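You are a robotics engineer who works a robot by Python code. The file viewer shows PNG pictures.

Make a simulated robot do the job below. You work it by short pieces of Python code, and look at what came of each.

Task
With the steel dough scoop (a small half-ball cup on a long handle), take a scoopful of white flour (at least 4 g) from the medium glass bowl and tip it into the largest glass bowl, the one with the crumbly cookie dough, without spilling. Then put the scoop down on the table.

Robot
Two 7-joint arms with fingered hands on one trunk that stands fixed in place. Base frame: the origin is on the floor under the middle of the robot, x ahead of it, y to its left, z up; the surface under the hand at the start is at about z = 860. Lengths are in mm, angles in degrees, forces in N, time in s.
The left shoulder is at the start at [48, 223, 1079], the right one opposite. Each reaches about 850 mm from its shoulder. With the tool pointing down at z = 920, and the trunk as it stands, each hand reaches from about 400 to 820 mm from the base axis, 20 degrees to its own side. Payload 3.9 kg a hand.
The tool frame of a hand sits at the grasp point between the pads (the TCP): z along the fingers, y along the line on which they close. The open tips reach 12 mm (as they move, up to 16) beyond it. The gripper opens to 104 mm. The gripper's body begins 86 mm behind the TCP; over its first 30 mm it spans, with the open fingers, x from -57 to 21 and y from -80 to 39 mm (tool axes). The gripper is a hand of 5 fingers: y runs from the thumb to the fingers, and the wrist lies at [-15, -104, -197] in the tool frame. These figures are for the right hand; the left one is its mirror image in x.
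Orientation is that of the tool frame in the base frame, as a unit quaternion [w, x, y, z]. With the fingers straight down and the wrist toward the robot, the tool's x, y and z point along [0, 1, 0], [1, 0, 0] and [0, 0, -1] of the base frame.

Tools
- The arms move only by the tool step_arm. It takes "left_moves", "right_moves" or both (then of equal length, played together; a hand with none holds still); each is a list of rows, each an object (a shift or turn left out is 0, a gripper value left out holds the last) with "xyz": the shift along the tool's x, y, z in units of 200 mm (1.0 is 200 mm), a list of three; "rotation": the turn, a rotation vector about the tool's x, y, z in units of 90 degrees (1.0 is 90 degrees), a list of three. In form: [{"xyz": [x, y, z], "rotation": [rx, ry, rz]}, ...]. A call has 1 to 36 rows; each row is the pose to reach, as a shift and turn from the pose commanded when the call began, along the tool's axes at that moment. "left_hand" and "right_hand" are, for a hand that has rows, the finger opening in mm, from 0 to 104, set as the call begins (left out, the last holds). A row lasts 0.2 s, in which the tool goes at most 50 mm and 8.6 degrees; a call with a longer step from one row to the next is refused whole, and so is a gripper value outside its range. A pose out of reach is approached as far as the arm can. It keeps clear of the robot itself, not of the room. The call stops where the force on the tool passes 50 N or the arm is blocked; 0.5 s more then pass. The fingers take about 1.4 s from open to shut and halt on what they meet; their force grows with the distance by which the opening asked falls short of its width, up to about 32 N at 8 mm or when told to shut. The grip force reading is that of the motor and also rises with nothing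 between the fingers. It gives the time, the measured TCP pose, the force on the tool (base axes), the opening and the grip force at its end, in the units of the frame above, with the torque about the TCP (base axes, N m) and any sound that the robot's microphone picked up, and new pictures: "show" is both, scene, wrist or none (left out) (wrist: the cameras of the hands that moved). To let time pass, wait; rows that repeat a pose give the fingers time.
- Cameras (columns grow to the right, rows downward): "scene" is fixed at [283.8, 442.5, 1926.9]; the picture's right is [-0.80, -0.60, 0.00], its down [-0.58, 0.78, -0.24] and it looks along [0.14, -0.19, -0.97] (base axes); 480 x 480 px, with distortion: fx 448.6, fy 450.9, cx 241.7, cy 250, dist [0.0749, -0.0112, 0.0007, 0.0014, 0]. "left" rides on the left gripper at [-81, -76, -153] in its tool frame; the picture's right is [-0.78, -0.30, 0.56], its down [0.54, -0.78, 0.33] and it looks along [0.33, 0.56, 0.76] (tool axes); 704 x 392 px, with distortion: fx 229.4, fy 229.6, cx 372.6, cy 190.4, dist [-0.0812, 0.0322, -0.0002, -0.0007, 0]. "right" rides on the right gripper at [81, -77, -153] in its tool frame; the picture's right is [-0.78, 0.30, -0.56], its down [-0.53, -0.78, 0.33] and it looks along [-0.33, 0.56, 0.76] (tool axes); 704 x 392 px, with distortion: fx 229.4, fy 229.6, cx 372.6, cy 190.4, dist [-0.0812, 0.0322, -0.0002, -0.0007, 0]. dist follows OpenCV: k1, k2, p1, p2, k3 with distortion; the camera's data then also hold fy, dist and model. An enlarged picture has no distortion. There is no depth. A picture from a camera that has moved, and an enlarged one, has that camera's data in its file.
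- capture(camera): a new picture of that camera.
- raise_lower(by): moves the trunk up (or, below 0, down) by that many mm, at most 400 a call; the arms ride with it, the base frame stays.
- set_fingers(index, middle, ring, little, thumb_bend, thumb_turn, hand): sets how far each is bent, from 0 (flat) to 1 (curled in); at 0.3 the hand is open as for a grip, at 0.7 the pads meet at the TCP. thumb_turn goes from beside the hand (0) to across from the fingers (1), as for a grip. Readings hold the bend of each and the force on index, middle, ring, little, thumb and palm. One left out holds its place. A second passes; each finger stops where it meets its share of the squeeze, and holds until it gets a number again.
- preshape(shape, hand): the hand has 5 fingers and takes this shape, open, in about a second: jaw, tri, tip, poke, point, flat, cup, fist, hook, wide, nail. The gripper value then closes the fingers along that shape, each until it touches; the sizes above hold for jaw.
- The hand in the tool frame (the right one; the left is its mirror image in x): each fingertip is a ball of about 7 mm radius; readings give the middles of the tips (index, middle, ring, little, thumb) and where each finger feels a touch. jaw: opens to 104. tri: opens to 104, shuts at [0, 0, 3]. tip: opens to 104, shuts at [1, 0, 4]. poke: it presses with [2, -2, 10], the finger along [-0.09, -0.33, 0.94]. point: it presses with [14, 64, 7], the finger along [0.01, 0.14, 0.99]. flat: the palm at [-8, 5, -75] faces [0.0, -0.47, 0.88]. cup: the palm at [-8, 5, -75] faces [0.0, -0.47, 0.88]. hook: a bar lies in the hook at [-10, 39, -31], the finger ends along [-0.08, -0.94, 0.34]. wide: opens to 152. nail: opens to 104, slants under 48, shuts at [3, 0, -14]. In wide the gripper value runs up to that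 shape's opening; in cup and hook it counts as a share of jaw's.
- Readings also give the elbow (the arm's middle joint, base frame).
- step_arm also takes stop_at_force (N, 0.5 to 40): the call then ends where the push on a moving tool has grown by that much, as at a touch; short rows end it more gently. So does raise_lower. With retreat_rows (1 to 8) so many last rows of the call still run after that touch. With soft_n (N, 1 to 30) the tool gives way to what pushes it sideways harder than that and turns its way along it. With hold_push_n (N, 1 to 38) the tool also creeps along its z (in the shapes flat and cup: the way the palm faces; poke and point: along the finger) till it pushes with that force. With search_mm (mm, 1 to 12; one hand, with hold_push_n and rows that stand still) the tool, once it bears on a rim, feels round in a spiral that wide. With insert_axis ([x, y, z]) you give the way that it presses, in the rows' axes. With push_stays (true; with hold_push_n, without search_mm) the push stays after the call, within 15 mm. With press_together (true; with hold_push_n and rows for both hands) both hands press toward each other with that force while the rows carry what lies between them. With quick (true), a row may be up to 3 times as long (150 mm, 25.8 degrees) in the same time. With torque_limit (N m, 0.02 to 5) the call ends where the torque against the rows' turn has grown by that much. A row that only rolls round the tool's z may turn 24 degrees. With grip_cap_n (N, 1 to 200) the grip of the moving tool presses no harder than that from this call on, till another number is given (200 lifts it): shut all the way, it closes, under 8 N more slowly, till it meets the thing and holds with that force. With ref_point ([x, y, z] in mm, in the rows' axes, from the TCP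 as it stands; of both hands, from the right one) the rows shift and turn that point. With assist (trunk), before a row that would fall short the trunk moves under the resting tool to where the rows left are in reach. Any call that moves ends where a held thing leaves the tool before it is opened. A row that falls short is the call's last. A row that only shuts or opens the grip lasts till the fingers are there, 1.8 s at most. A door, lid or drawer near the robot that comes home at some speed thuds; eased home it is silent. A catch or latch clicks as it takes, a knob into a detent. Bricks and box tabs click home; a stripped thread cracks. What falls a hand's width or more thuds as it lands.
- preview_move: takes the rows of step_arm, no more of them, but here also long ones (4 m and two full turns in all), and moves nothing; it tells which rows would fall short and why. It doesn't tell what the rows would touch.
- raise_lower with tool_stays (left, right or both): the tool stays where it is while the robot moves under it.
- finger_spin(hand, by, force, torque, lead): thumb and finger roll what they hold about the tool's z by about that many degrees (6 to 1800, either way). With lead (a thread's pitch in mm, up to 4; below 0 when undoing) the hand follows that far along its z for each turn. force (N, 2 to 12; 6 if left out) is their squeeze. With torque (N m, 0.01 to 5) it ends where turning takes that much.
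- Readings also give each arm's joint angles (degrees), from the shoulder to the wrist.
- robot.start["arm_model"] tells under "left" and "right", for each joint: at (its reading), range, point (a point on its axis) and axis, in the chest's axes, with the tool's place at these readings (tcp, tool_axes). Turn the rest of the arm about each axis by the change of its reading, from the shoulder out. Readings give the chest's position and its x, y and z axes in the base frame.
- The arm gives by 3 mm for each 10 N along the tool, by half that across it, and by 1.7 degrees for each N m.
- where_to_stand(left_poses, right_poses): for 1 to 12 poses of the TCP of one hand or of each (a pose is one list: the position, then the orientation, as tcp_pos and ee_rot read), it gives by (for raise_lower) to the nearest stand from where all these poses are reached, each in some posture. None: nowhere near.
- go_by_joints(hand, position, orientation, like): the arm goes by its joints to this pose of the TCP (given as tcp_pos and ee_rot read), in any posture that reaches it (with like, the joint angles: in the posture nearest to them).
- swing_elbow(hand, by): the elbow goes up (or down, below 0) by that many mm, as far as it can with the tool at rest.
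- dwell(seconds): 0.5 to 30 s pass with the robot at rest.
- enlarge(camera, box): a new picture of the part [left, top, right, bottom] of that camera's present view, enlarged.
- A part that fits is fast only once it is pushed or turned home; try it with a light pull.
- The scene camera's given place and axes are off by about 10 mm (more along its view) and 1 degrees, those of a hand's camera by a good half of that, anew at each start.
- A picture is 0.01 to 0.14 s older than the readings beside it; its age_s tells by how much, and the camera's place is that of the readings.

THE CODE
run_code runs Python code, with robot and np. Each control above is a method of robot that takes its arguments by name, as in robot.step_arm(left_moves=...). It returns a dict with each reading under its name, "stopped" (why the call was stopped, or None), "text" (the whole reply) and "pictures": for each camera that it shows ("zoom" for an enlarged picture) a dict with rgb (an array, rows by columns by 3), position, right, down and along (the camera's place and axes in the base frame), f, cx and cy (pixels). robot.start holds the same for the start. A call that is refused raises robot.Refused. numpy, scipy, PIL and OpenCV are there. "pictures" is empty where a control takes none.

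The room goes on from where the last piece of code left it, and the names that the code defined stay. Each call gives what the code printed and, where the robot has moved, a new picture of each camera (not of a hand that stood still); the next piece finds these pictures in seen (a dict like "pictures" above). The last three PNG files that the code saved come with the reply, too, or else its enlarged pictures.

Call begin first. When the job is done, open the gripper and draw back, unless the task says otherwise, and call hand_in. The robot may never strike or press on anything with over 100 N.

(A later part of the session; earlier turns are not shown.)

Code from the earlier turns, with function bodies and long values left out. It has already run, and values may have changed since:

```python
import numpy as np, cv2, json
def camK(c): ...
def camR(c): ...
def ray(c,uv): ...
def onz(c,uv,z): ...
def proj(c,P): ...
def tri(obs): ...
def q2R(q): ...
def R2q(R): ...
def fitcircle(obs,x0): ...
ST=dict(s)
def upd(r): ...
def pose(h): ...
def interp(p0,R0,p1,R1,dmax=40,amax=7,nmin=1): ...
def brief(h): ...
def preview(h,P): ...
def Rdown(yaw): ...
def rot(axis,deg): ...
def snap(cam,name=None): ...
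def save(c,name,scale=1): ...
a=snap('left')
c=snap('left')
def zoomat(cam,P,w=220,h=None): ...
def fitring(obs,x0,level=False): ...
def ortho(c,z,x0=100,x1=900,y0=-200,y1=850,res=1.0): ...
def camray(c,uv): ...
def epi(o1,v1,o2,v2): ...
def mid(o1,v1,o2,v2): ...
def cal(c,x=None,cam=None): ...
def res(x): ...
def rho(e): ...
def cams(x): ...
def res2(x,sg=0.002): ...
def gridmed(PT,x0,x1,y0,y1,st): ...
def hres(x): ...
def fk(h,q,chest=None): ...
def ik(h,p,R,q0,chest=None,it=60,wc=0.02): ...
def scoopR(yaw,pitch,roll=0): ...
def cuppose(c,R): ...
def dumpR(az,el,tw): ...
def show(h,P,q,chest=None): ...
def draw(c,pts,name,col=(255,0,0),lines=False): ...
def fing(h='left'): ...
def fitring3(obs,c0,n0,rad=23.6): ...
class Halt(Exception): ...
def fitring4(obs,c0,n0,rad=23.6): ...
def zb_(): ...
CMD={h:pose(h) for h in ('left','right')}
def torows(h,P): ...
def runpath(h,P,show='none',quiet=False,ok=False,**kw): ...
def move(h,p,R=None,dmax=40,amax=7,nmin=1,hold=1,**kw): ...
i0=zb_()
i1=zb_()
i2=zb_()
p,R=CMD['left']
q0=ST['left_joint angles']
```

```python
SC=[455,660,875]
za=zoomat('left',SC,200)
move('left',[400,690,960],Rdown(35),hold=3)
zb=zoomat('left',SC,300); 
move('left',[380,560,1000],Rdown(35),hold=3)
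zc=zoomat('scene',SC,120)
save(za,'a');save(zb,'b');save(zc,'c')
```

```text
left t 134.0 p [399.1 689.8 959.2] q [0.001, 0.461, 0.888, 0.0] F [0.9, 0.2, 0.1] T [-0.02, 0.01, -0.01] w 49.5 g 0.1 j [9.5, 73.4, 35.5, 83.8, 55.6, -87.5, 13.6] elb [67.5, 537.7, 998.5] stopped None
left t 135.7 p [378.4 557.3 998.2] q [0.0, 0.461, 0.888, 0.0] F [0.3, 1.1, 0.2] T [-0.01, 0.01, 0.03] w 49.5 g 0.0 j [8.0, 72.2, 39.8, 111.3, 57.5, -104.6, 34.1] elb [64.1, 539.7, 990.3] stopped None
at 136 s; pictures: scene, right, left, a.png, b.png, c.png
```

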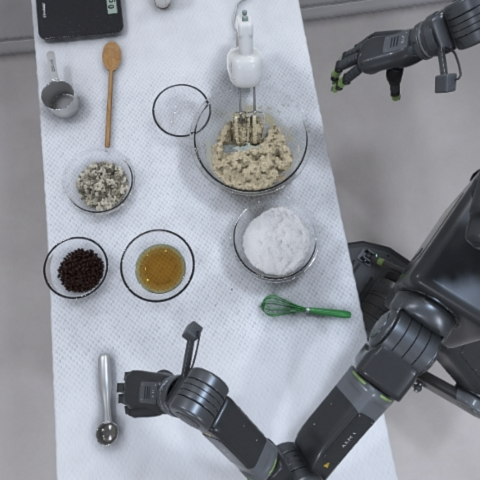

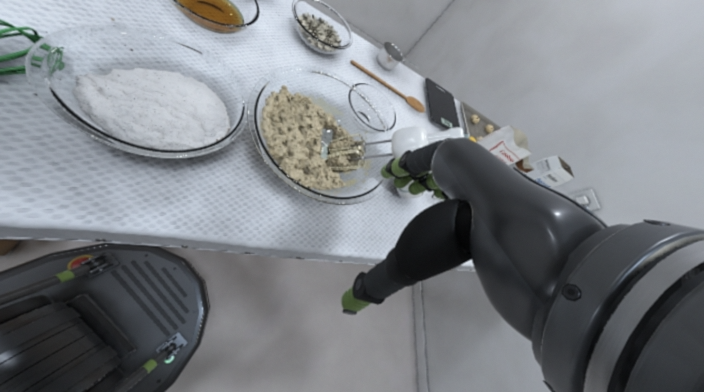

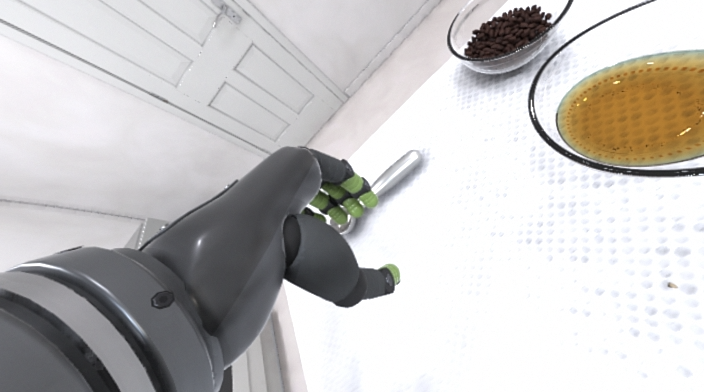

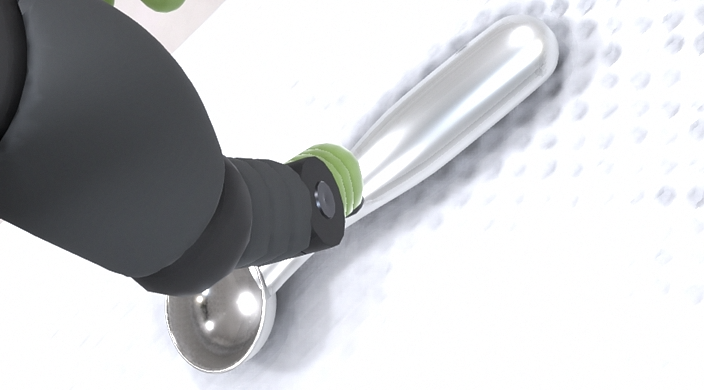

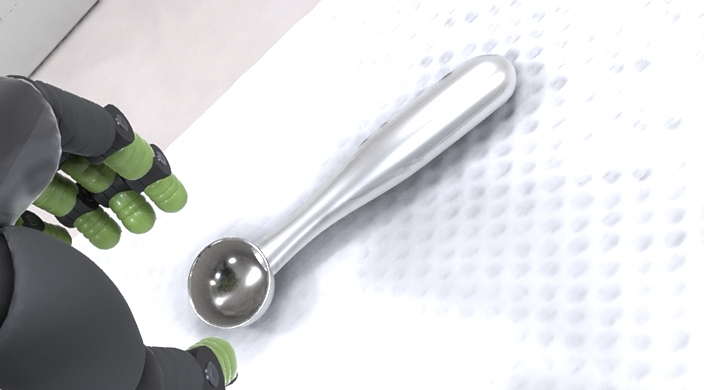

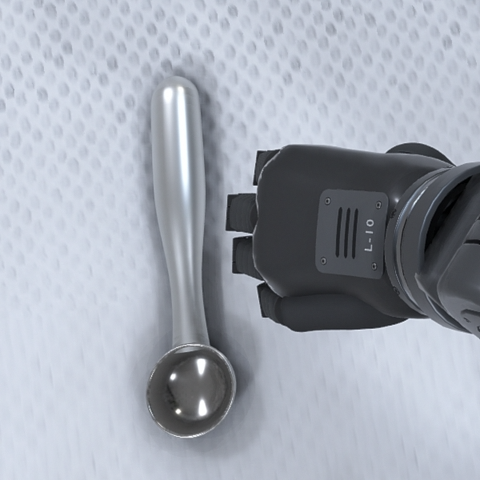

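```python
ob=[(cal(za),[[167,310],[215,372],[263,300],[250,352],[185,357],[256,268]]),(cal(zb),[[188,285],[230,237],[270,280],[227,328],[200,252],[259,250],[257,314],[200,316]]),(cal(zc),[[147,397],[234,385],[192,344],[188,437],[160,362],[223,356],[222,418],[158,425]])]
c0,_=tri([(cal(zb),[229,283]),(cal(zc),[190,391])]); print(c0,_)
for rad in (23.6,23.0):
    cc,nn,e_,P=fitring4(ob,c0,[0.1,0.1,1],rad); print(cc,np.round(nn,2).tolist(),e_)
E,_=tri([(cal(za),[523,50]),(cal(zb),[491,80]),(cal(zc),[175,99])]); print('end-centre',E,_)
Ez=[onz(cal(c_),u,873.5) for c_,u in [(za,[523,50]),(zb,[491,80]),(zc,[175,99])]]; print(Ez)
Nz=[onz(cal(c_),u,875) for c_,u in [(za,[272,272]),(zb,[272,255]),(zc,[189,335])]]; print(Nz)
```

```text
[404.2 716.2 875.1] [array([-0. , -0.1]), array([0.1, 0. ])]
[404.2 715.1 878. ] [0.01, -0.03, 1.0] 0.6156722526505041
[404.1 714.7 878.7] [-0.01, -0.09, 1.0] 0.5627239701987017
end-centre [511.5 603.1 873.9] [array([-3.1,  1.1]), array([-3.3,  1. ]), array([ 1.7, -4.3])]
[array([512. , 602.2, 873.5]), array([512.1, 601.9, 873.5]), array([510.8, 605.5, 873.5])]
[array([420. , 691.5, 875. ]), array([421.6, 694.3, 875. ]), array([423.2, 694.9, 875. ])]
at 136 s; pictures: none, as the robot has not moved
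```

```python
HD=np.array([404.2-511.7,715.1-602.8,0]); HD/=np.linalg.norm(HD); HA=np.array([511.7,602.8,873.5])-HD*13
az=np.degrees(np.arctan2(HD[1],HD[0])); DEL=13
RG=Rdown(az-90-DEL)
G=HA+HD*70-RG@[5.5,0,0]; print(az,G)
move('left',[G[0],G[1],950],RG)
move('left',[G[0],G[1],890],RG,dmax=12,hold=2)
move('left',[G[0],G[1],876],RG,dmax=4,left_hand=42,hold=3)
def correct(h,p,R=None,n=2,tol=0.8):
    for k in range(n):
        pm,Rm=pose(h); e=np.array(p)-pm
        if np.linalg.norm(e)<tol: break
        move(h,CMD[h][0]+e*0.8,hold=3,quiet=True)
    brief(h)
correct('left',[G[0],G[1],876])
move('left',CMD['left'][0],nmin=5,left_hand=0,grip_cap_n=12); fing()
i0=zb_()
move('left',CMD['left'][0]+[0,0,15],dmax=3); fing()
upd(robot.dwell(seconds=3)); print(ST['left_mean force']); fing()
i1=zb_()
save(i0,'a');save(i1,'b')
```

```text
133.7489716323057 [475.1 639.2 873.5]
left t 137.1 p [473.6 637.5 949.9] q [-0.001, 0.495, 0.869, -0.001] F [0.3, -0.5, 0.0] T [-0.04, 0.03, 0.01] w 49.5 g 0.0 j [-1.9, 100.1, 10.2, 82.1, 82.7, -58.8, 29.4] elb [77.3, 544.6, 1134.0] stopped None
left t 138.6 p [474.7 638.7 890.8] q [-0.001, 0.495, 0.869, -0.001] F [-0.1, -0.8, 0.3] T [0.0, -0.03, -0.01] w 49.5 g 0.0 j [-8.2, 97.9, 8.7, 83.1, 79.2, -51.1, 32.9] elb [78.5, 548.8, 1120.1] stopped None
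left t 140.1 p [475.4 638.8 876.8] q [-0.001, 0.495, 0.869, -0.001] F [0.1, 0.2, 0.4] T [0.01, 0.0, 0.0] w 43.2 g 0.0 j [-10.8, 98.2, 8.7, 83.1, 79.0, -48.7, 34.0] elb [81.6, 545.5, 1119.1] stopped None
left t 141.9 p [476.  638.6 876.5] q [-0.001, 0.495, 0.869, -0.001] F [-0.4, -0.2, 0.3] T [0.0, 0.0, -0.01] w 43.2 g 0.1 j [-10.6, 98.0, 8.6, 83.0, 79.0, -48.8, 33.8] elb [82.2, 548.9, 1116.9] stopped None
left t 144.3 p [476.  638.6 876.2] q [-0.001, 0.495, 0.869, -0.001] F [-0.5, 0.0, 0.5] T [0.0, -0.02, 0.02] w 21.7 g 10.2 j [-10.6, 98.0, 8.6, 83.1, 79.0, -48.8, 33.9] elb [82.2, 548.9, 1116.9] stopped None
[6.2, 3.0, 0.0, 0.0, 9.1, 0.1] [[-6.4, 17.7, 3.2], [11.1, 13.9, 3.5], [27.4, 9.6, 0.0], [42.8, 12.8, -12.1], [-0.2, -22.1, 2.7]] [[-7.1, 12.5, 4.6], [8.8, 9.3, 3.4], None, None, [0.2, -16.3, 2.0]] [0.62, 0.65, 0.68, 0.68, 0.59, 1.0]
left t 145.7 p [475.5 640.7 892.4] q [-0.001, 0.495, 0.869, -0.001] F [-0.7, 1.0, -1.8] T [-0.03, -0.06, 0.03] w 18.8 g 11.8 j [-7.7, 97.7, 8.6, 82.9, 79.3, -51.4, 32.4] elb [78.3, 546.9, 1118.6] stopped None
[6.6, 3.3, 0.2, 0.0, 10.4, 0.1] [[-6.4, 17.7, 3.2], [11.1, 13.9, 3.5], [27.4, 9.6, 0.0], [42.8, 12.8, -12.1], [0.0, -21.1, 3.2]] [[-6.5, 13.5, 5.1], [10.2, 8.1, 5.3], None, None, [-0.1, -14.9, 2.4]] [0.61, 0.64, 0.68, 0.68, 0.6, 1.0]
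[0.21, 0.02, -1.13]
[6.6, 3.4, 0.1, 0.1, 10.4, 0.1] [[-6.4, 17.7, 3.2], [11.1, 13.9, 3.5], [27.4, 9.6, 0.0], [42.8, 12.8, -12.1], [0.0, -21.1, 3.2]] [[-6.8, 14.1, 4.9], [10.1, 9.3, 4.9], None, None, [-0.2, -15.5, 2.1]] [0.61, 0.64, 0.68, 0.68, 0.6, 1.0]
at 149 s; pictures: scene, left, a.png, b.png
```

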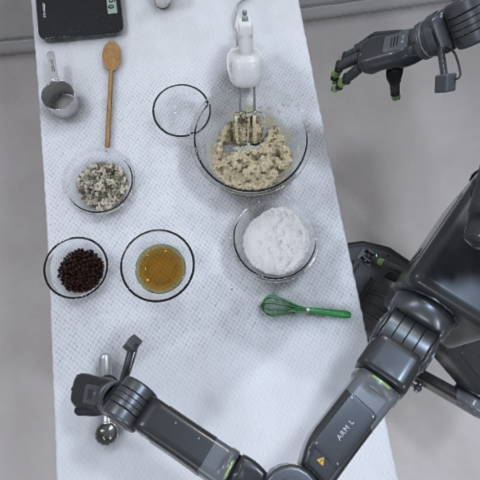

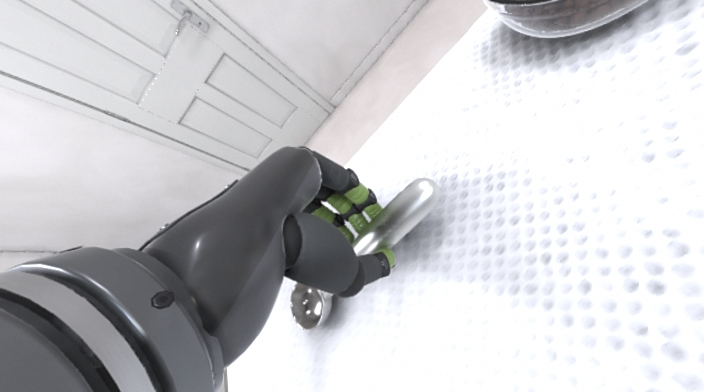

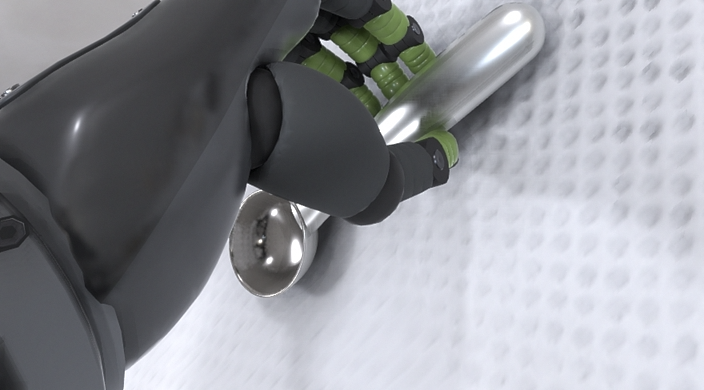

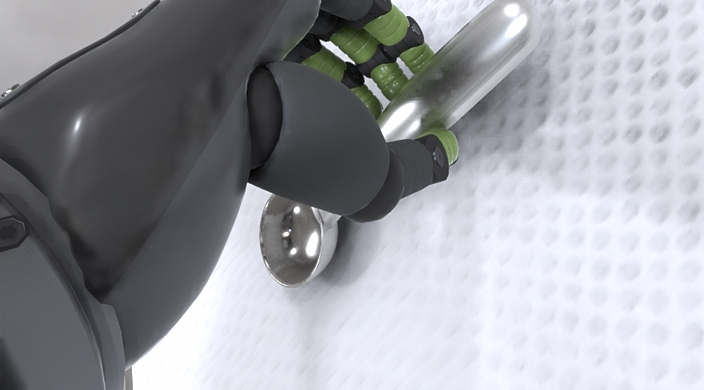

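```python
p0,R0=CMD['left']; yaw0=az-90-DEL
P=[]
n=34
for t in np.linspace(0,1,n+1)[1:]:
    u=t
    P.append((p0+(np.array([355,565,888.])-p0)*u,Rdown(yaw0+(-112-yaw0)*u)))
preview('left',P)
```

```text
every row is in reach
left fingertips at the last pose, as now bent (base frame): [[343.0, 550.0, 884.0], [360.0, 548.0, 884.0], [377.0, 545.0, 888.0], [391.0, 538.0, 900.0], [363.0, 584.0, 885.0]]
at 149 s; pictures: scene
```

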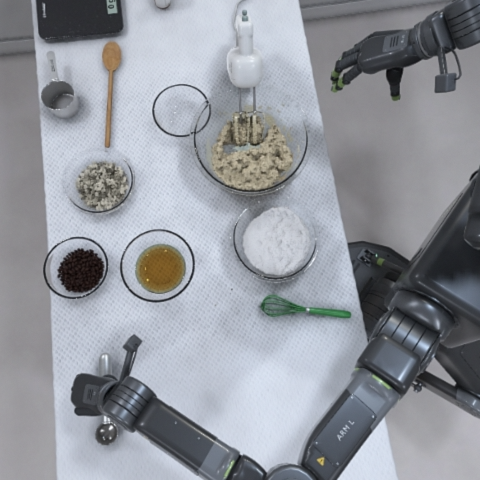

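```python
runpath('left',P[:17]); fing()
i0=zb_()
runpath('left',P[17:]+[P[-1]]); fing()
i1=zb_()
save(i0,'a');save(i1,'b')
```

```text
left t 152.5 p [415.2 602.6 890.1] q [0.001, 0.909, 0.417, -0.002] F [-0.3, -0.2, -0.5] T [0.01, 0.0, 0.02] w 18.9 g 11.7 j [21.6, 81.8, 1.4, 67.6, 109.3, -83.6, -62.2] elb [80.3, 545.5, 1036.3] stopped None
[6.5, 3.6, 0.0, 0.0, 10.4, 0.0] [[-6.4, 17.7, 3.2], [11.1, 13.9, 3.5], [27.4, 9.6, 0.0], [42.8, 12.8, -12.1], [-1.3, -21.8, 2.7]] [[-6.2, 13.7, 5.5], [8.8, 8.7, 5.1], None, None, [-0.2, -14.8, 2.6]] [0.61, 0.64, 0.68, 0.68, 0.6, 1.0]
left t 156.5 p [354.6 566.  888.6] q [0.001, 0.982, -0.189, 0.001] F [0.7, -0.5, -1.0] T [0.02, -0.03, 0.02] w 19.9 g 12.1 j [87.1, 79.2, -76.1, 61.0, 116.9, -115.0, -122.7] elb [124.0, 540.1, 1072.9] stopped None
[6.8, 3.8, 0.3, 0.0, 11.1, 0.0] [[-6.1, 16.9, 4.0], [11.1, 13.9, 3.5], [26.9, 11.6, -0.4], [42.8, 12.8, -12.1], [-0.4, -20.5, 3.1]] [[-6.8, 12.8, 3.9], [10.1, 8.5, 5.5], None, None, [-0.1, -15.6, 2.3]] [0.62, 0.64, 0.68, 0.68, 0.59, 1.0]
at 157 s; pictures: scene, left, a.png, b.png
```

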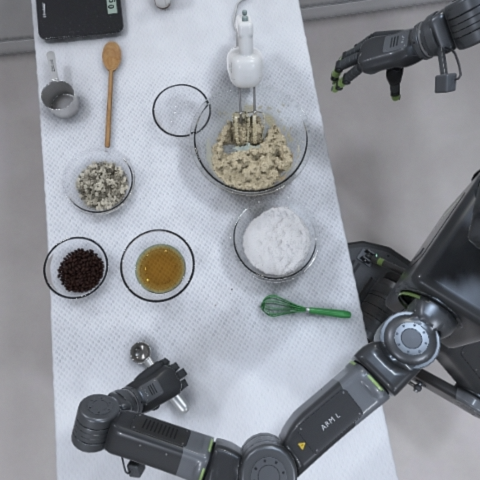

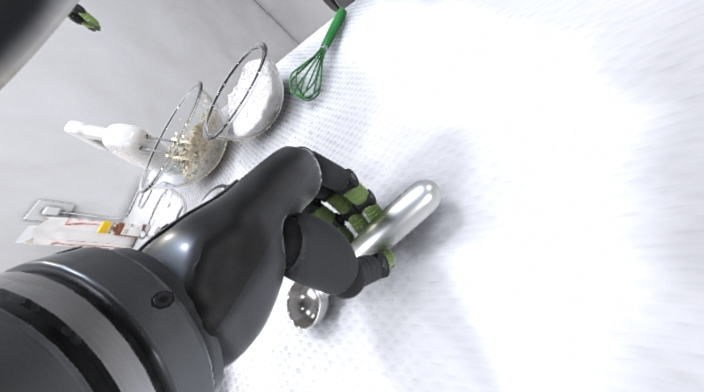

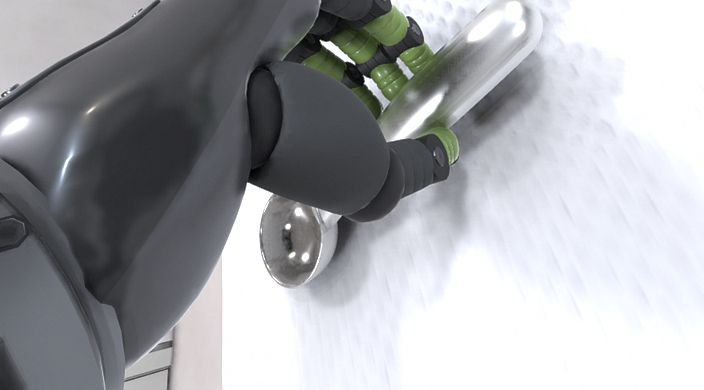

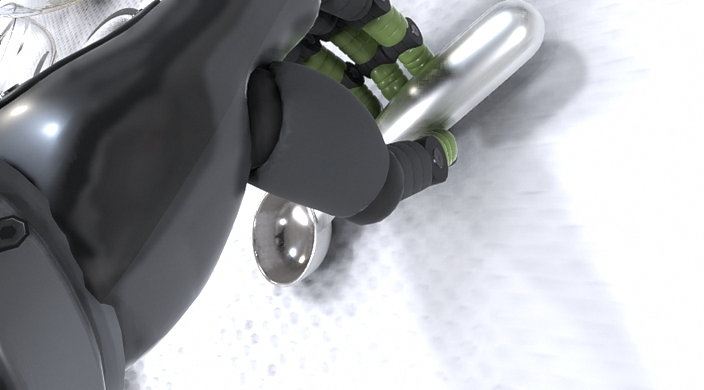

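```python
side=zoomat('left',[400,150,920],200); save(side,'c')
p,R=CMD['left']
move('left',[p[0],p[1],876.5],R,dmax=3,hold=2)
move('left',[p[0],p[1],876.5],R,nmin=4,left_hand=50)
P=interp(np.array([p[0],p[1],876.5]),R,np.array([p[0]+5,p[1]-5,930]),Rdown(-108),dmax=12)
runpath('left',P)
p1=np.array([p[0]+5,p[1]-5,930]); p2=np.array([360,600,980.])
P=[(p1+(p2-p1)*t,Rdown(-108+108*t)) for t in np.linspace(0,1,17)[1:]]
runpath('left',P+[P[-1]]*2)
SC=[370,560,875]
za=zoomat('left',SC,360); save(za,'a')
move('left',[330,640,980],Rdown(-20),hold=3)
zb=zoomat('left',SC,360); save(zb,'b')
```

```text
left t 157.8 p [354.2 564.8 877.7] q [0.0, 0.981, -0.193, 0.002] F [0.7, 0.3, 1.0] T [-0.01, -0.05, 0.0] w 20.0 g 12.0 j [85.7, 79.1, -76.3, 61.0, 117.0, -113.9, -123.8] elb [128.6, 540.8, 1073.7] stopped None
left t 160.2 p [354.4 564.4 876.6] q [0.0, 0.981, -0.193, 0.001] F [-0.5, -0.3, 0.8] T [0.01, 0.0, 0.0] w 48.6 g 0.1 j [85.6, 79.1, -76.3, 61.0, 117.0, -113.8, -124.0] elb [128.4, 543.7, 1071.2] stopped None
left t 161.9 p [359.2 557.6 929.4] q [0.001, 0.987, -0.158, 0.0] F [-0.1, -1.0, -0.2] T [-0.04, 0.0, 0.01] w 48.6 g 0.1 j [108.2, 79.3, -95.7, 62.0, 122.0, -115.3, -116.6] elb [123.5, 540.7, 1099.2] stopped None
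left t 166.5 p [360.9 598.8 979.4] q [0.001, 0.707, 0.707, 0.0] F [0.2, 0.2, 1.1] T [0.01, 0.05, 0.01] w 49.1 g 0.0 j [109.0, 105.3, -80.2, 95.8, 95.2, -74.5, -9.6] elb [-18.5, 547.0, 1067.9] stopped None
left t 167.7 p [328.7 638.  981.5] q [0.0, 0.821, 0.571, 0.003] F [-0.1, -0.4, -1.2] T [0.0, 0.01, -0.02] w 49.1 g 0.1 j [110.1, 103.4, -79.6, 79.3, 108.3, -84.4, -42.5] elb [-9.0, 547.8, 1070.2] stopped None
at 168 s; pictures: scene, left, c.png, a.png, b.png
```

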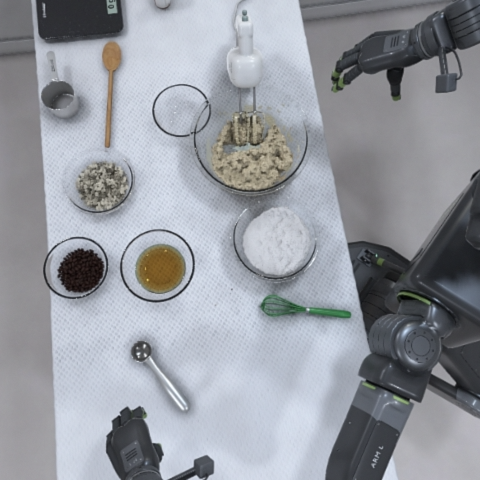

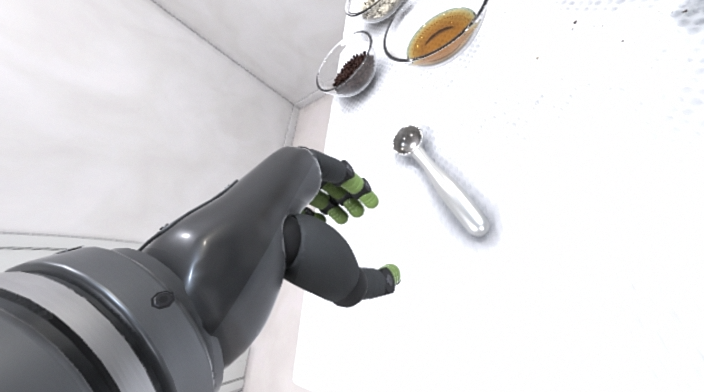

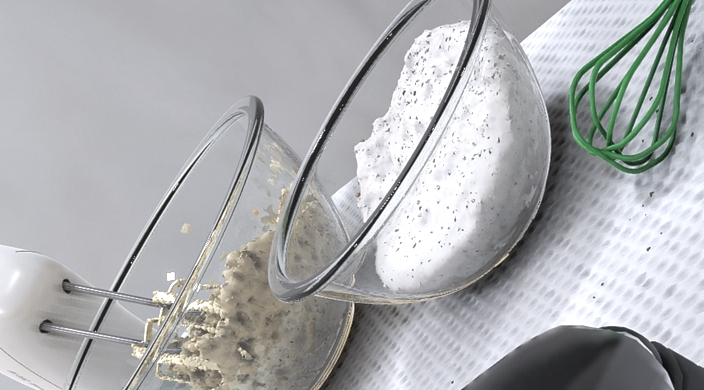

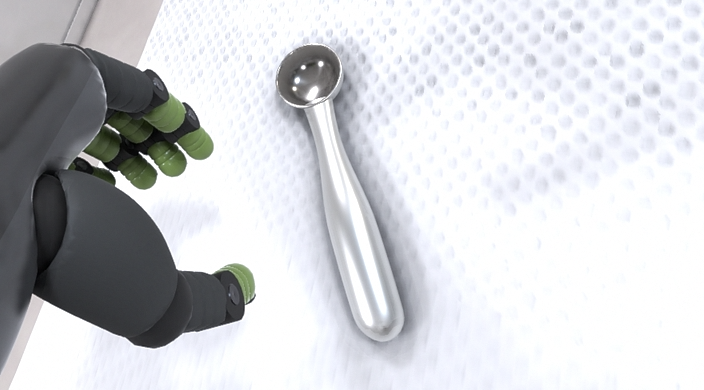

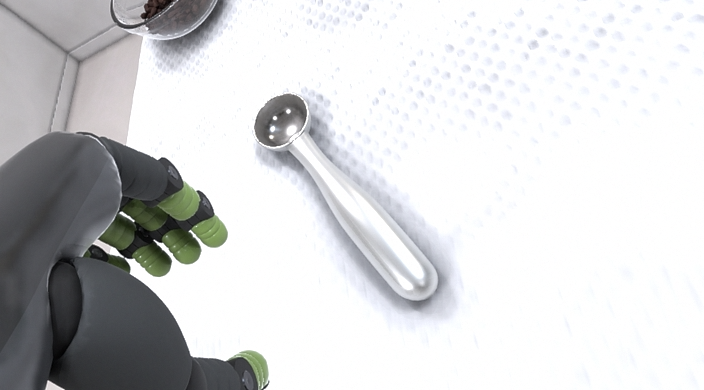

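```python
ob=[(cal(za),[[276,80],[312,43],[343,72],[305,107],[289,53],[335,53],[331,96],[283,99]]),(cal(zb),[[254,128],[288,93],[309,113],[277,149],[265,103],[303,99],[298,139],[260,143]])]
c0=onz(cal(za),[309,75],879); print(c0,onz(cal(zb),[282,121],879))
cc,nn,e_,P=fitring4(ob,c0,[0,0,1],23.3); print(cc,np.round(nn,2).tolist(),e_)
Ez=[onz(cal(c_),u,873.5) for c_,u in [(za,[379,316]),(zb,[416,279])]]; print(Ez)
Nz=[onz(cal(c_),u,875) for c_,u in [(za,[321,116]),(zb,[304,150])]]; print(Nz)
Ec=np.mean(Ez,0); HD=np.mean(Nz,0)-Ec; HD[2]=0; HD/=np.linalg.norm(HD); HA=Ec-HD*13; az=np.degrees(np.arctan2(HD[1],HD[0])); print(az,np.linalg.norm(cc-HA))
RG=Rdown(az+90); G=HA+HD*80-RG@[-3,0,0]; print(G)
q,e1,e2,pts=ik('left',np.array([G[0],G[1],950]),RG,[-17,79,31,117,46,-108,96]); print(q,e1,e2,pts[3])
move('left',[360,600,1000],Rdown(20))
r=upd(robot.go_by_joints(hand='left',position=[370,590,1000],orientation=R2q(Rdown(30)),like=[5,85,25,105,60,-95,30])); CMD['left']=pose('left'); brief('left')
preview('left',[(np.array([G[0],G[1],950]),RG),(np.array([G[0],G[1],876]),RG)])
```

```text
[455.9 543.  879. ] [454.3 541.8 879. ]
[453.8 543.1 882. ] [-0.12, 0.02, 0.99] 0.5847796718761835
[array([304.8, 578. , 873.5]), array([303.3, 576.5, 873.5])]
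[array([425.7, 550.7, 875. ]), array([422.7, 550.6, 875. ])]
-12.493784654140907 166.87572681056406
[366.5 563.4 873.5]
[ -14.7   84.2   39.2  113.6   52.8 -109.    85.7] 1.6077746776921858e-13 1.8782558935187418e-14 [  53.2  548.8 1055. ]
left t 169.3 p [ 360.   599.8 1001.7] q [0.001, 0.573, 0.819, 0.002] F [-0.6, -0.2, 0.4] T [0.01, 0.02, 0.02] w 49.1 g 0.0 j [103.4, 105.2, -70.9, 102.1, 83.1, -78.4, 16.2] elb [-16.9, 543.6, 1074.7] stopped None
left t 173.7 p [370.4 590.7 999.5] q [0.002, 0.5, 0.866, -0.002] F [-0.4, -1.1, 0.3] T [-0.02, -0.01, 0.0] w 49.1 g 0.2 j [69.8, 108.9, -45.5, 105.1, 84.3, -72.0, 32.0] elb [-20.3, 537.8, 1122.8] stopped None
every row is in reach
left fingertips at the last pose, as now bent (base frame): [[379.0, 593.0, 873.0], [362.0, 597.0, 873.0], [346.0, 600.0, 877.0], [331.0, 607.0, 889.0], [359.0, 531.0, 873.0]]
at 174 s; pictures: scene, left
```

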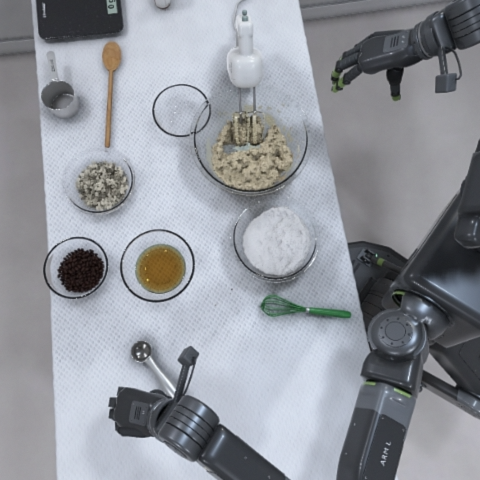

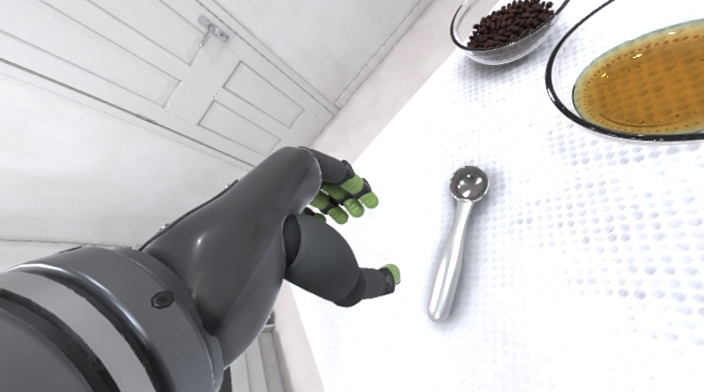

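```python
pp=np.array([370,590,1000.]); q,e1,e2,pts=ik('left',pp,Rdown(30),[0,85,30,105,60,-95,30]); print(q,e1,pts[3])
try:
    r=upd(robot.go_by_joints(hand='left',position=pp.tolist(),orientation=R2q(Rdown(30)),like=q.tolist())); CMD['left']=pose('left'); brief('left')
except robot.Refused as e: print(e)
move('left',[G[0],G[1],950],RG)
move('left',[G[0],G[1],900],RG,dmax=12,hold=3)
g1=zoomat('left',[G[0]+20,G[1],880],300);draw(g1,[HA+HD*t for t in range(0,170,10)],'a')
```

```text
[   2.8   73.    49.9  104.6   61.6 -102.5   22.3] 1.7053025658242404e-13 [ 58.1 538.8 983. ]
left t 177.0 p [370.4 591.1 999.3] q [0.0, 0.499, 0.867, -0.001] F [0.1, -0.2, 0.4] T [0.0, 0.0, -0.02] w 49.1 g 0.1 j [-3.6, 74.8, 54.3, 105.1, 63.7, -100.6, 24.2] elb [49.9, 542.4, 990.5] stopped None
left t 178.8 p [366.9 562.9 951.4] q [0.0, 0.107, 0.994, 0.002] F [0.9, -0.3, 0.7] T [0.02, -0.01, -0.03] w 49.1 g 0.2 j [-6.9, 83.6, 37.0, 114.6, 52.8, -113.3, 83.9] elb [58.8, 552.4, 1037.3] stopped None
left t 180.5 p [365.9 561.6 900.4] q [-0.001, 0.108, 0.994, 0.001] F [-0.3, 0.7, 0.0] T [-0.03, 0.02, 0.0] w 49.1 g 0.1 j [-9.3, 78.4, 32.0, 116.4, 47.0, -108.8, 85.8] elb [50.9, 545.6, 1010.2] stopped None
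at 181 s; pictures: scene, left, a.png
```

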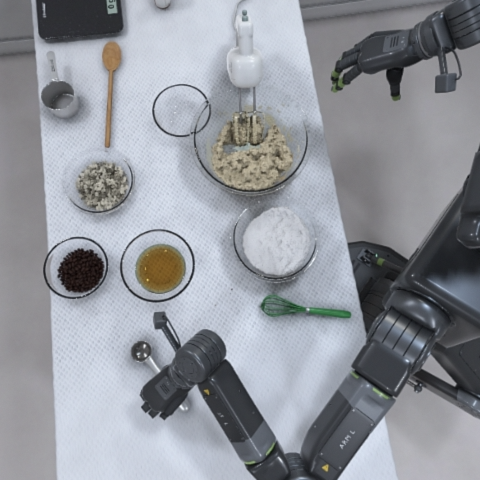

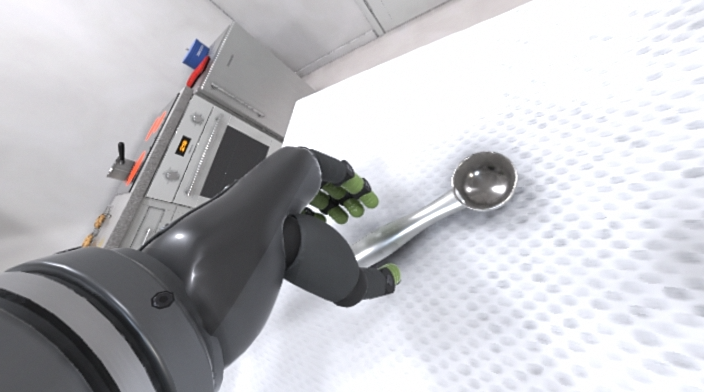

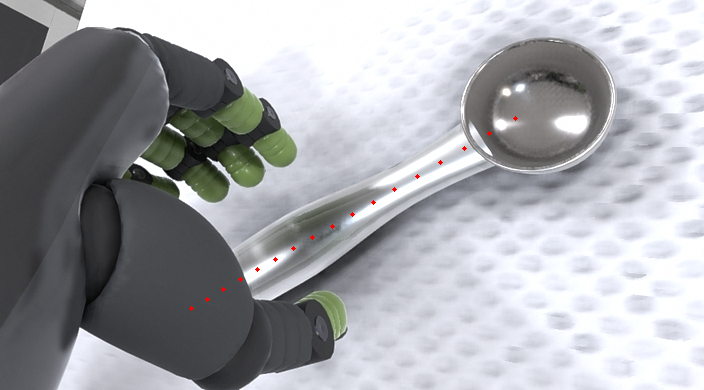

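```python
G=HA+HD*76-RG@[-3,0,0]
move('left',[G[0],G[1],876.8],RG,dmax=5,left_hand=42,hold=3)
correct('left',[G[0],G[1],876.8])
move('left',CMD['left'][0],nmin=5,left_hand=0,grip_cap_n=10); fing()
BOX=[290,100,590,330]
i0=zb_()
r=upd(robot.set_fingers(ring=0.45,little=0.42,hand='left')); brief('left'); fing()
upd(robot.dwell(seconds=1)); fing()
i1=zb_()
save(i0,'a');save(i1,'b')
```

```text
left t 182.2 p [362.5 563.4 878. ] q [-0.001, 0.108, 0.994, 0.001] F [-0.5, -0.1, 0.2] T [-0.01, -0.02, 0.03] w 42.9 g 0.0 j [-10.9, 75.4, 31.3, 117.0, 43.8, -107.2, 85.6] elb [41.8, 543.0, 994.9] stopped None
left t 184.0 p [362.  563.8 875.9] q [0.0, 0.108, 0.994, 0.001] F [0.0, 0.6, 0.1] T [0.0, -0.01, 0.0] w 42.9 g 0.1 j [-13.9, 76.4, 34.1, 117.1, 44.9, -106.6, 86.1] elb [42.0, 544.2, 995.3] stopped None
left t 186.2 p [361.2 564.8 876.8] q [-0.001, 0.108, 0.994, 0.001] F [0.4, 0.5, 0.8] T [-0.01, -0.01, 0.0] w 20.4 g 10.2 j [-13.9, 76.4, 34.1, 117.1, 44.9, -106.6, 86.1] elb [42.0, 544.2, 995.3] stopped None
[4.7, 3.9, 1.1, 0.0, 9.9, 0.1] [[-6.2, 15.3, 3.8], [11.0, 15.4, 4.7], [27.8, 14.9, 0.4], [43.2, 11.3, -12.6], [-0.9, -21.3, 3.4]] [[-5.5, 10.4, 3.3], [10.9, 9.3, 4.3], [27.4, 10.2, 0.2], None, [0.0, -15.1, 1.9]] [0.64, 0.64, 0.64, 0.69, 0.6, 1.0]
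left t 187.2 p [361.3 564.8 876.8] q [-0.001, 0.108, 0.994, 0.001] F [0.1, 0.0, -0.1] T [0.0, 0.04, 0.02] w 20.4 g 9.5 j [-13.9, 76.4, 34.0, 117.0, 44.9, -106.6, 86.2] elb [42.0, 544.2, 995.3] stopped None
[5.3, 4.4, 0.0, 0.1, 9.9, 0.0] [[-6.2, 15.3, 3.8], [11.0, 15.4, 4.7], [26.0, 26.5, 0.6], [43.4, 25.4, -10.4], [-0.5, -19.5, 2.1]] [[-5.5, 9.5, 4.8], [11.1, 11.2, 4.5], None, None, [0.4, -14.9, 2.5]] [0.64, 0.63, 0.55, 0.57, 0.6, 1.0]
[5.2, 4.3, 0.0, 0.1, 9.6, 0.1] [[-6.2, 15.3, 3.8], [11.0, 15.4, 4.7], [28.5, 28.7, 0.4], [42.9, 27.3, -9.9], [-0.5, -20.4, 3.2]] [[-6.1, 9.7, 4.2], [10.6, 11.2, 3.9], None, None, [-0.5, -15.6, 1.3]] [0.64, 0.63, 0.53, 0.55, 0.6, 1.0]
at 188 s; pictures: scene, left, a.png, b.png
```

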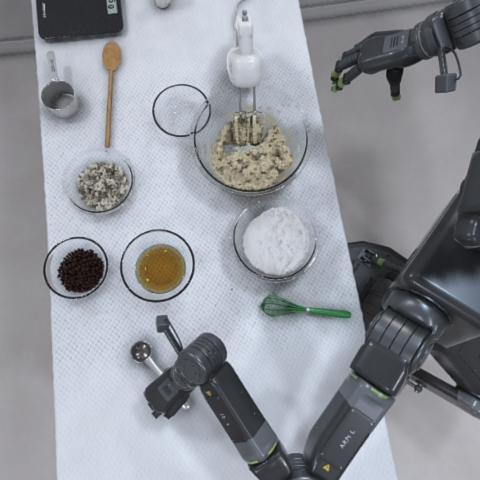

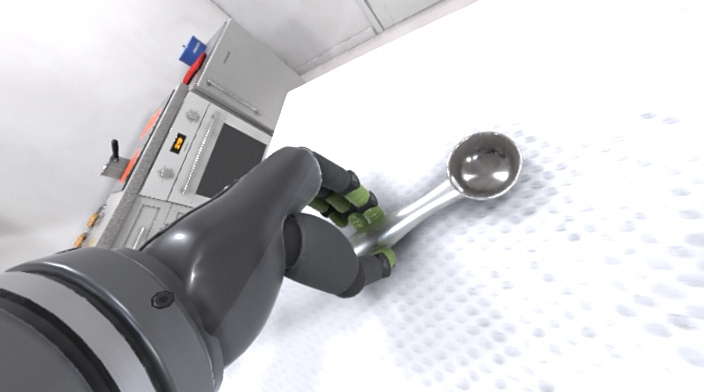

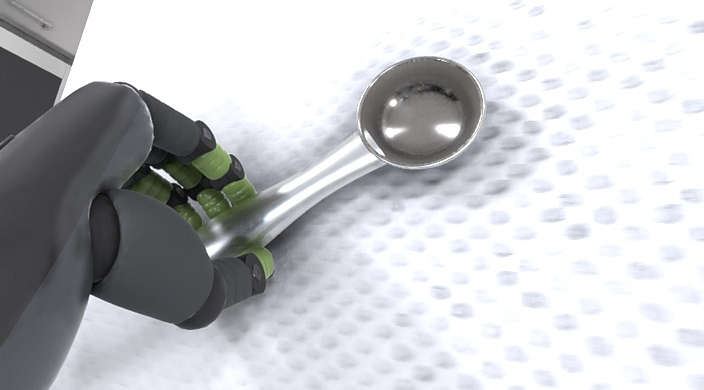

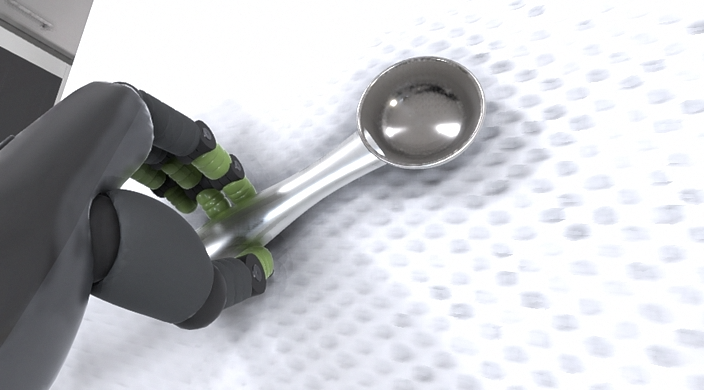

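```python
r=upd(robot.set_fingers(middle=0.5,ring=0.45,little=0.42,hand='left')); fing()
upd(robot.dwell(seconds=1)); fing()
i0=zb_()
pb,Rb=CMD['left']; L=90
def arcpose(a): return (pb+HD*L*(1-np.cos(np.radians(a)))*0.8+[0,0,L*np.sin(np.radians(a))],Rb)
runpath('left',[arcpose(a) for a in np.arange(2.5,25.1,2.5)]+[arcpose(25)]); fing()
i1=zb_()
save(i0,'a');save(i1,'b')
```

```text
[7.3, 0.1, 0.1, 0.0, 7.1, 0.0] [[-6.6, 15.7, 4.2], [10.0, 24.7, 2.5], [28.1, 40.2, -0.1], [41.1, 38.1, -12.7], [0.6, -17.9, 1.6]] [[-5.2, 12.5, 5.0], None, None, None, [1.2, -12.4, 1.7]] [0.63, 0.56, 0.45, 0.49, 0.6, 1.0]
[7.3, 0.0, 0.0, 0.1, 7.0, 0.1] [[-6.6, 15.7, 4.2], [9.5, 26.2, 5.0], [28.1, 40.2, -0.1], [40.4, 39.4, -11.7], [0.6, -17.9, 1.6]] [[-5.1, 12.6, 4.1], None, None, None, [0.9, -11.8, 2.2]] [0.63, 0.55, 0.45, 0.48, 0.6, 1.0]
left t 192.5 p [368.8 562.7 916. ] q [-0.001, 0.108, 0.994, 0.001] F [0.3, -1.1, -0.9] T [0.0, 0.01, 0.01] w 20.2 g 7.4 j [-10.4, 81.1, 34.9, 115.6, 49.8, -109.5, 85.8] elb [53.6, 545.5, 1018.7] stopped None
[7.0, 0.0, 0.1, 0.1, 7.0, 0.1] [[-6.5, 16.9, 3.5], [9.5, 26.2, 5.0], [28.1, 40.2, -0.1], [40.4, 39.4, -11.7], [-0.3, -18.6, 2.4]] [[-4.7, 12.5, 4.5], None, None, None, [0.3, -12.7, 2.1]] [0.62, 0.55, 0.45, 0.48, 0.6, 1.0]
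at 193 s; pictures: scene, left, a.png, b.png
```

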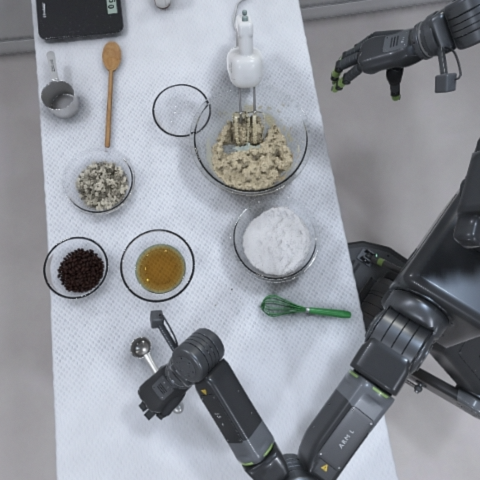

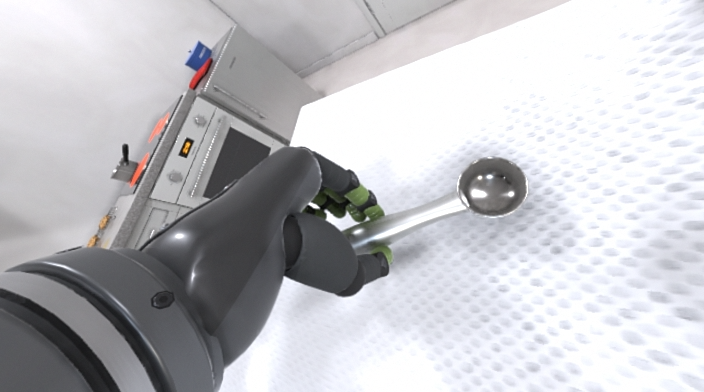

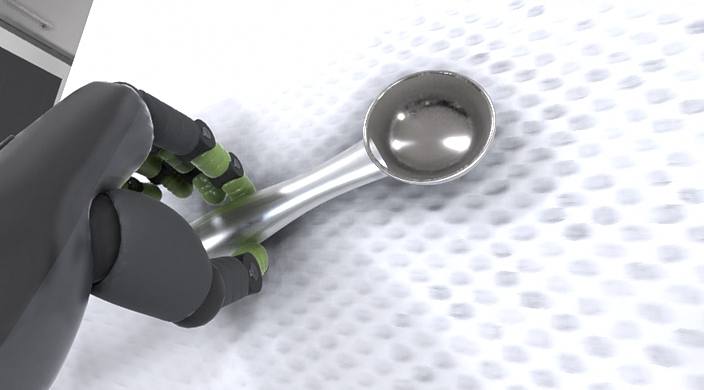

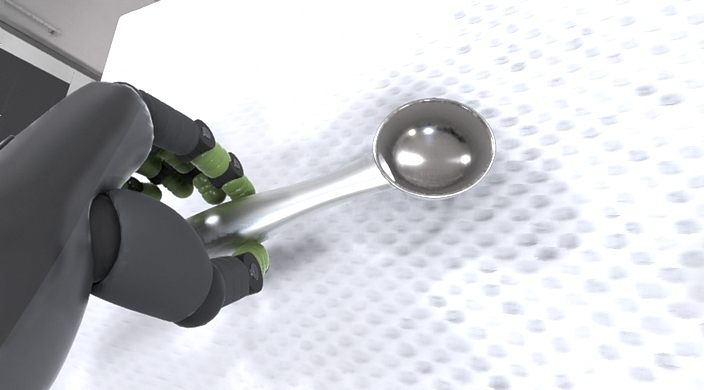

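```python
runpath('left',[arcpose(a) for a in np.arange(27.5,50.1,2.5)]+[arcpose(50)]*2); fing()
i1=zb_(); save(i1,'a')
def autorim(c,uv,rmin=25,rmax=120,dbg=None):
    # outer rim from dark interior blob around uv
    g=cv2.cvtColor(np.asarray(c['rgb']).astype(np.uint8),cv2.COLOR_RGB2GRAY); g=cv2.GaussianBlur(g,(3,3),0)
    m=(g<175).astype(np.uint8); m=cv2.morphologyEx(m,cv2.MORPH_OPEN,np.ones((3,3)))
    n,lab,st,ce=cv2.connectedComponentsWithStats(m)
    k=min([i for i in range(1,n) if st[i,4]>800],key=lambda i:np.linalg.norm(ce[i]-uv))
    cn=max(cv2.findContours((lab==k).astype(np.uint8),cv2.RETR_EXTERNAL,cv2.CHAIN_APPROX_NONE)[0],key=len)
    el=cv2.fitEllipse(cv2.convexHull(cn)); return el
def elpts(el,grow=0,n=16):
    (cx,cy),(a_,b_),an=el; t=np.linspace(0,2*np.pi,n,endpoint=False); an=np.radians(an)
    x=(a_/2+grow)*np.cos(t); y=(b_/2+grow)*np.sin(t)
    return np.c_[cx+x*np.cos(an)-y*np.sin(an),cy+x*np.sin(an)+y*np.cos(an)]
def cuppose_img(c,uv,rad=22.6,n0=None):
    el=autorim(c,uv); c2=cal(c); p,R=c['tool']
    v=ray(c2,el[0]); dist=rad*c['f']/(max(el[1])/2)/(v@c2['along'])
    c0=c2['position']+v*dist; out=[]
    a_=np.cross(v,c2['down']);a_/=np.linalg.norm(a_); b_=np.cross(v,a_)
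    for ang in range(0,360,90):
        n0=-v+0.5*(a_*np.cos(np.radians(ang))+b_*np.sin(np.radians(ang)))
        cc,nn,e_,P=fitring4([(c2,elpts(el))],c0,n0,rad)
        if e_<0.3 and not any(o[1]@nn>0.995 for o in out): out.append((cc,nn))
    for cc,nn in out: print('  cup base',cc,'n',np.round(nn,2).tolist(),'| tool',R.T@(cc-p),'n',np.round(R.T@nn,2).tolist())
    return el,out
el,o=cuppose_img(i0,[430,127]); print(el)
el,o=cuppose_img(i1,[400,170]); print(el)
```

```text
left t 195.3 p [389.1 558.5 945.9] q [-0.001, 0.108, 0.994, 0.001] F [0.1, -0.2, -1.7] T [0.01, 0.01, 0.0] w 20.2 g 6.7 j [-9.1, 89.9, 32.7, 111.6, 57.1, -107.0, 89.0] elb [71.8, 550.5, 1070.2] stopped None
[7.1, 0.1, 0.0, 0.1, 6.9, 0.1] [[-6.5, 16.9, 3.5], [9.5, 26.2, 5.0], [28.1, 40.2, -0.1], [40.4, 39.4, -11.7], [-0.3, -18.6, 2.4]] [[-5.2, 12.1, 3.7], None, None, None, [-0.3, -12.3, 2.2]] [0.62, 0.55, 0.45, 0.48, 0.6, 1.0]
  cup base [ 417.7  496.6 1015.3] n [0.69, 0.31, 0.66] | tool [ -69.4  -54.2 -139. ] n [-0.6, 0.45, -0.66]
  cup base [ 425.   473.  1029.3] n [0.58, 0.66, 0.47] | tool [ -81.5  -75.8 -153. ] n [-0.42, 0.77, -0.47]
  cup base [ 425.   473.  1029.3] n [0.76, -0.61, -0.23] | tool [ -81.5  -75.8 -153. ] n [-0.87, -0.43, 0.23]
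  cup base [ 425.   473.  1029.3] n [-0.48, -0.82, -0.32] | tool [ -81.5  -75.8 -153. ] n [0.29, -0.9, 0.32]
((-3.5198974609375, 220.32760620117188), (341.8720397949219, 1024.695068359375), 79.30266571044922)
  cup base [476.7 529.8 925.7] n [-0.38, -0.51, 0.77] | tool [-91.8  -9.3  20. ] n [0.27, -0.58, -0.77]
  cup base [478.  530.7 926.2] n [0.12, -0.13, 0.98] | tool [-92.9  -8.1  19.5] n [-0.15, -0.1, -0.98]
((434.1740417480469, 149.62611389160156), (96.125732421875, 115.37989807128906), 91.13590240478516)
at 195 s; pictures: scene, left, a.png
```

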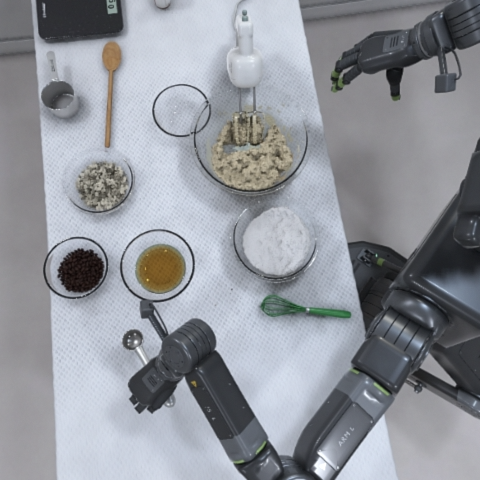

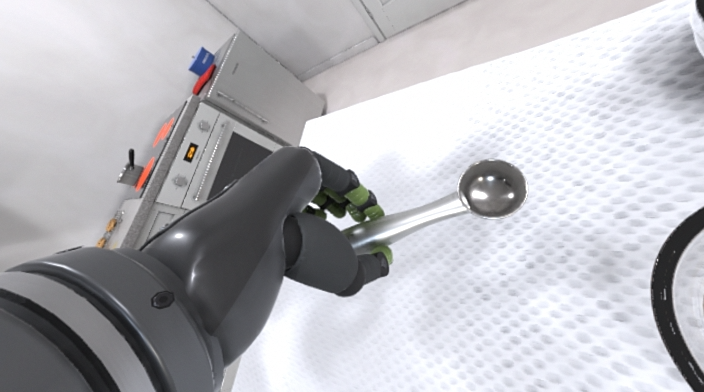

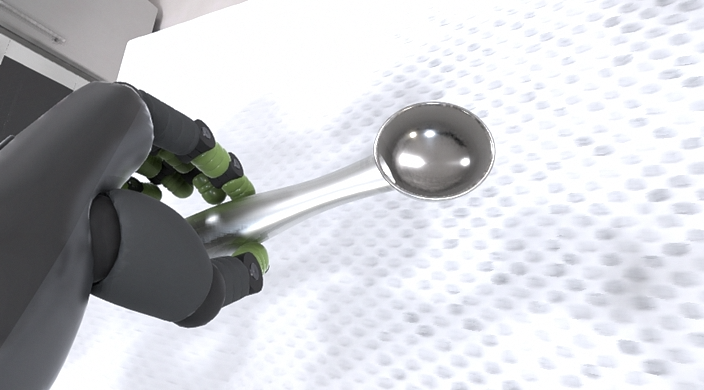

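```python
upd(robot.dwell(seconds=2)); print(ST['left_mean force'])
runpath('left',[arcpose(a) for a in (47,44,41,38,38)]); fing()
move('left',CMD['left'][0],nmin=6,grip_cap_n=4); fing()
i1=zb_(); save(i1,'a'); el,o=cuppose_img(i1,[430,150])
```

```text
[-0.03, 0.02, -1.1]
left t 198.4 p [379.4 562.4 931.6] q [0.0, 0.108, 0.994, 0.0] F [0.1, 0.1, -1.4] T [-0.01, 0.03, 0.01] w 20.1 g 7.1 j [-8.7, 85.4, 33.3, 113.4, 53.4, -108.6, 87.2] elb [66.2, 549.9, 1047.3] stopped None
[7.0, 0.0, 0.0, 0.0, 6.9, 0.1] [[-6.5, 16.9, 3.5], [9.5, 26.2, 5.0], [28.1, 40.2, -0.1], [40.4, 39.4, -11.7], [-0.3, -18.6, 2.4]] [[-5.0, 11.8, 4.1], None, None, None, [0.1, -12.1, 1.7]] [0.62, 0.55, 0.45, 0.48, 0.6, 1.0]
left t 199.8 p [379.4 562.4 931.8] q [-0.001, 0.108, 0.994, 0.001] F [-0.5, -0.1, -1.4] T [0.02, 0.02, -0.02] w 20.8 g 4.0 j [-8.7, 85.5, 33.3, 113.4, 53.4, -108.6, 87.2] elb [66.2, 549.9, 1047.3] stopped None
[4.1, 0.0, 0.0, 0.0, 4.0, 0.1] [[-6.5, 16.9, 3.5], [11.4, 32.1, 4.7], [28.1, 40.2, -0.1], [41.0, 36.8, -11.9], [-0.3, -18.6, 2.4]] [[-5.4, 11.6, 3.5], None, None, None, [-1.5, -11.9, 0.7]] [0.62, 0.5, 0.45, 0.49, 0.6, 1.0]
  cup base [453.7 526.  896.6] n [-0.63, -0.44, 0.65] | tool [-80.4 -19.7  34.9] n [0.52, -0.56, -0.64]
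  cup base [456.  526.9 897.1] n [0.52, -0.02, 0.85] | tool [-82.5 -18.3  34.5] n [-0.51, 0.09, -0.85]
at 200 s; pictures: scene, left, a.png
```

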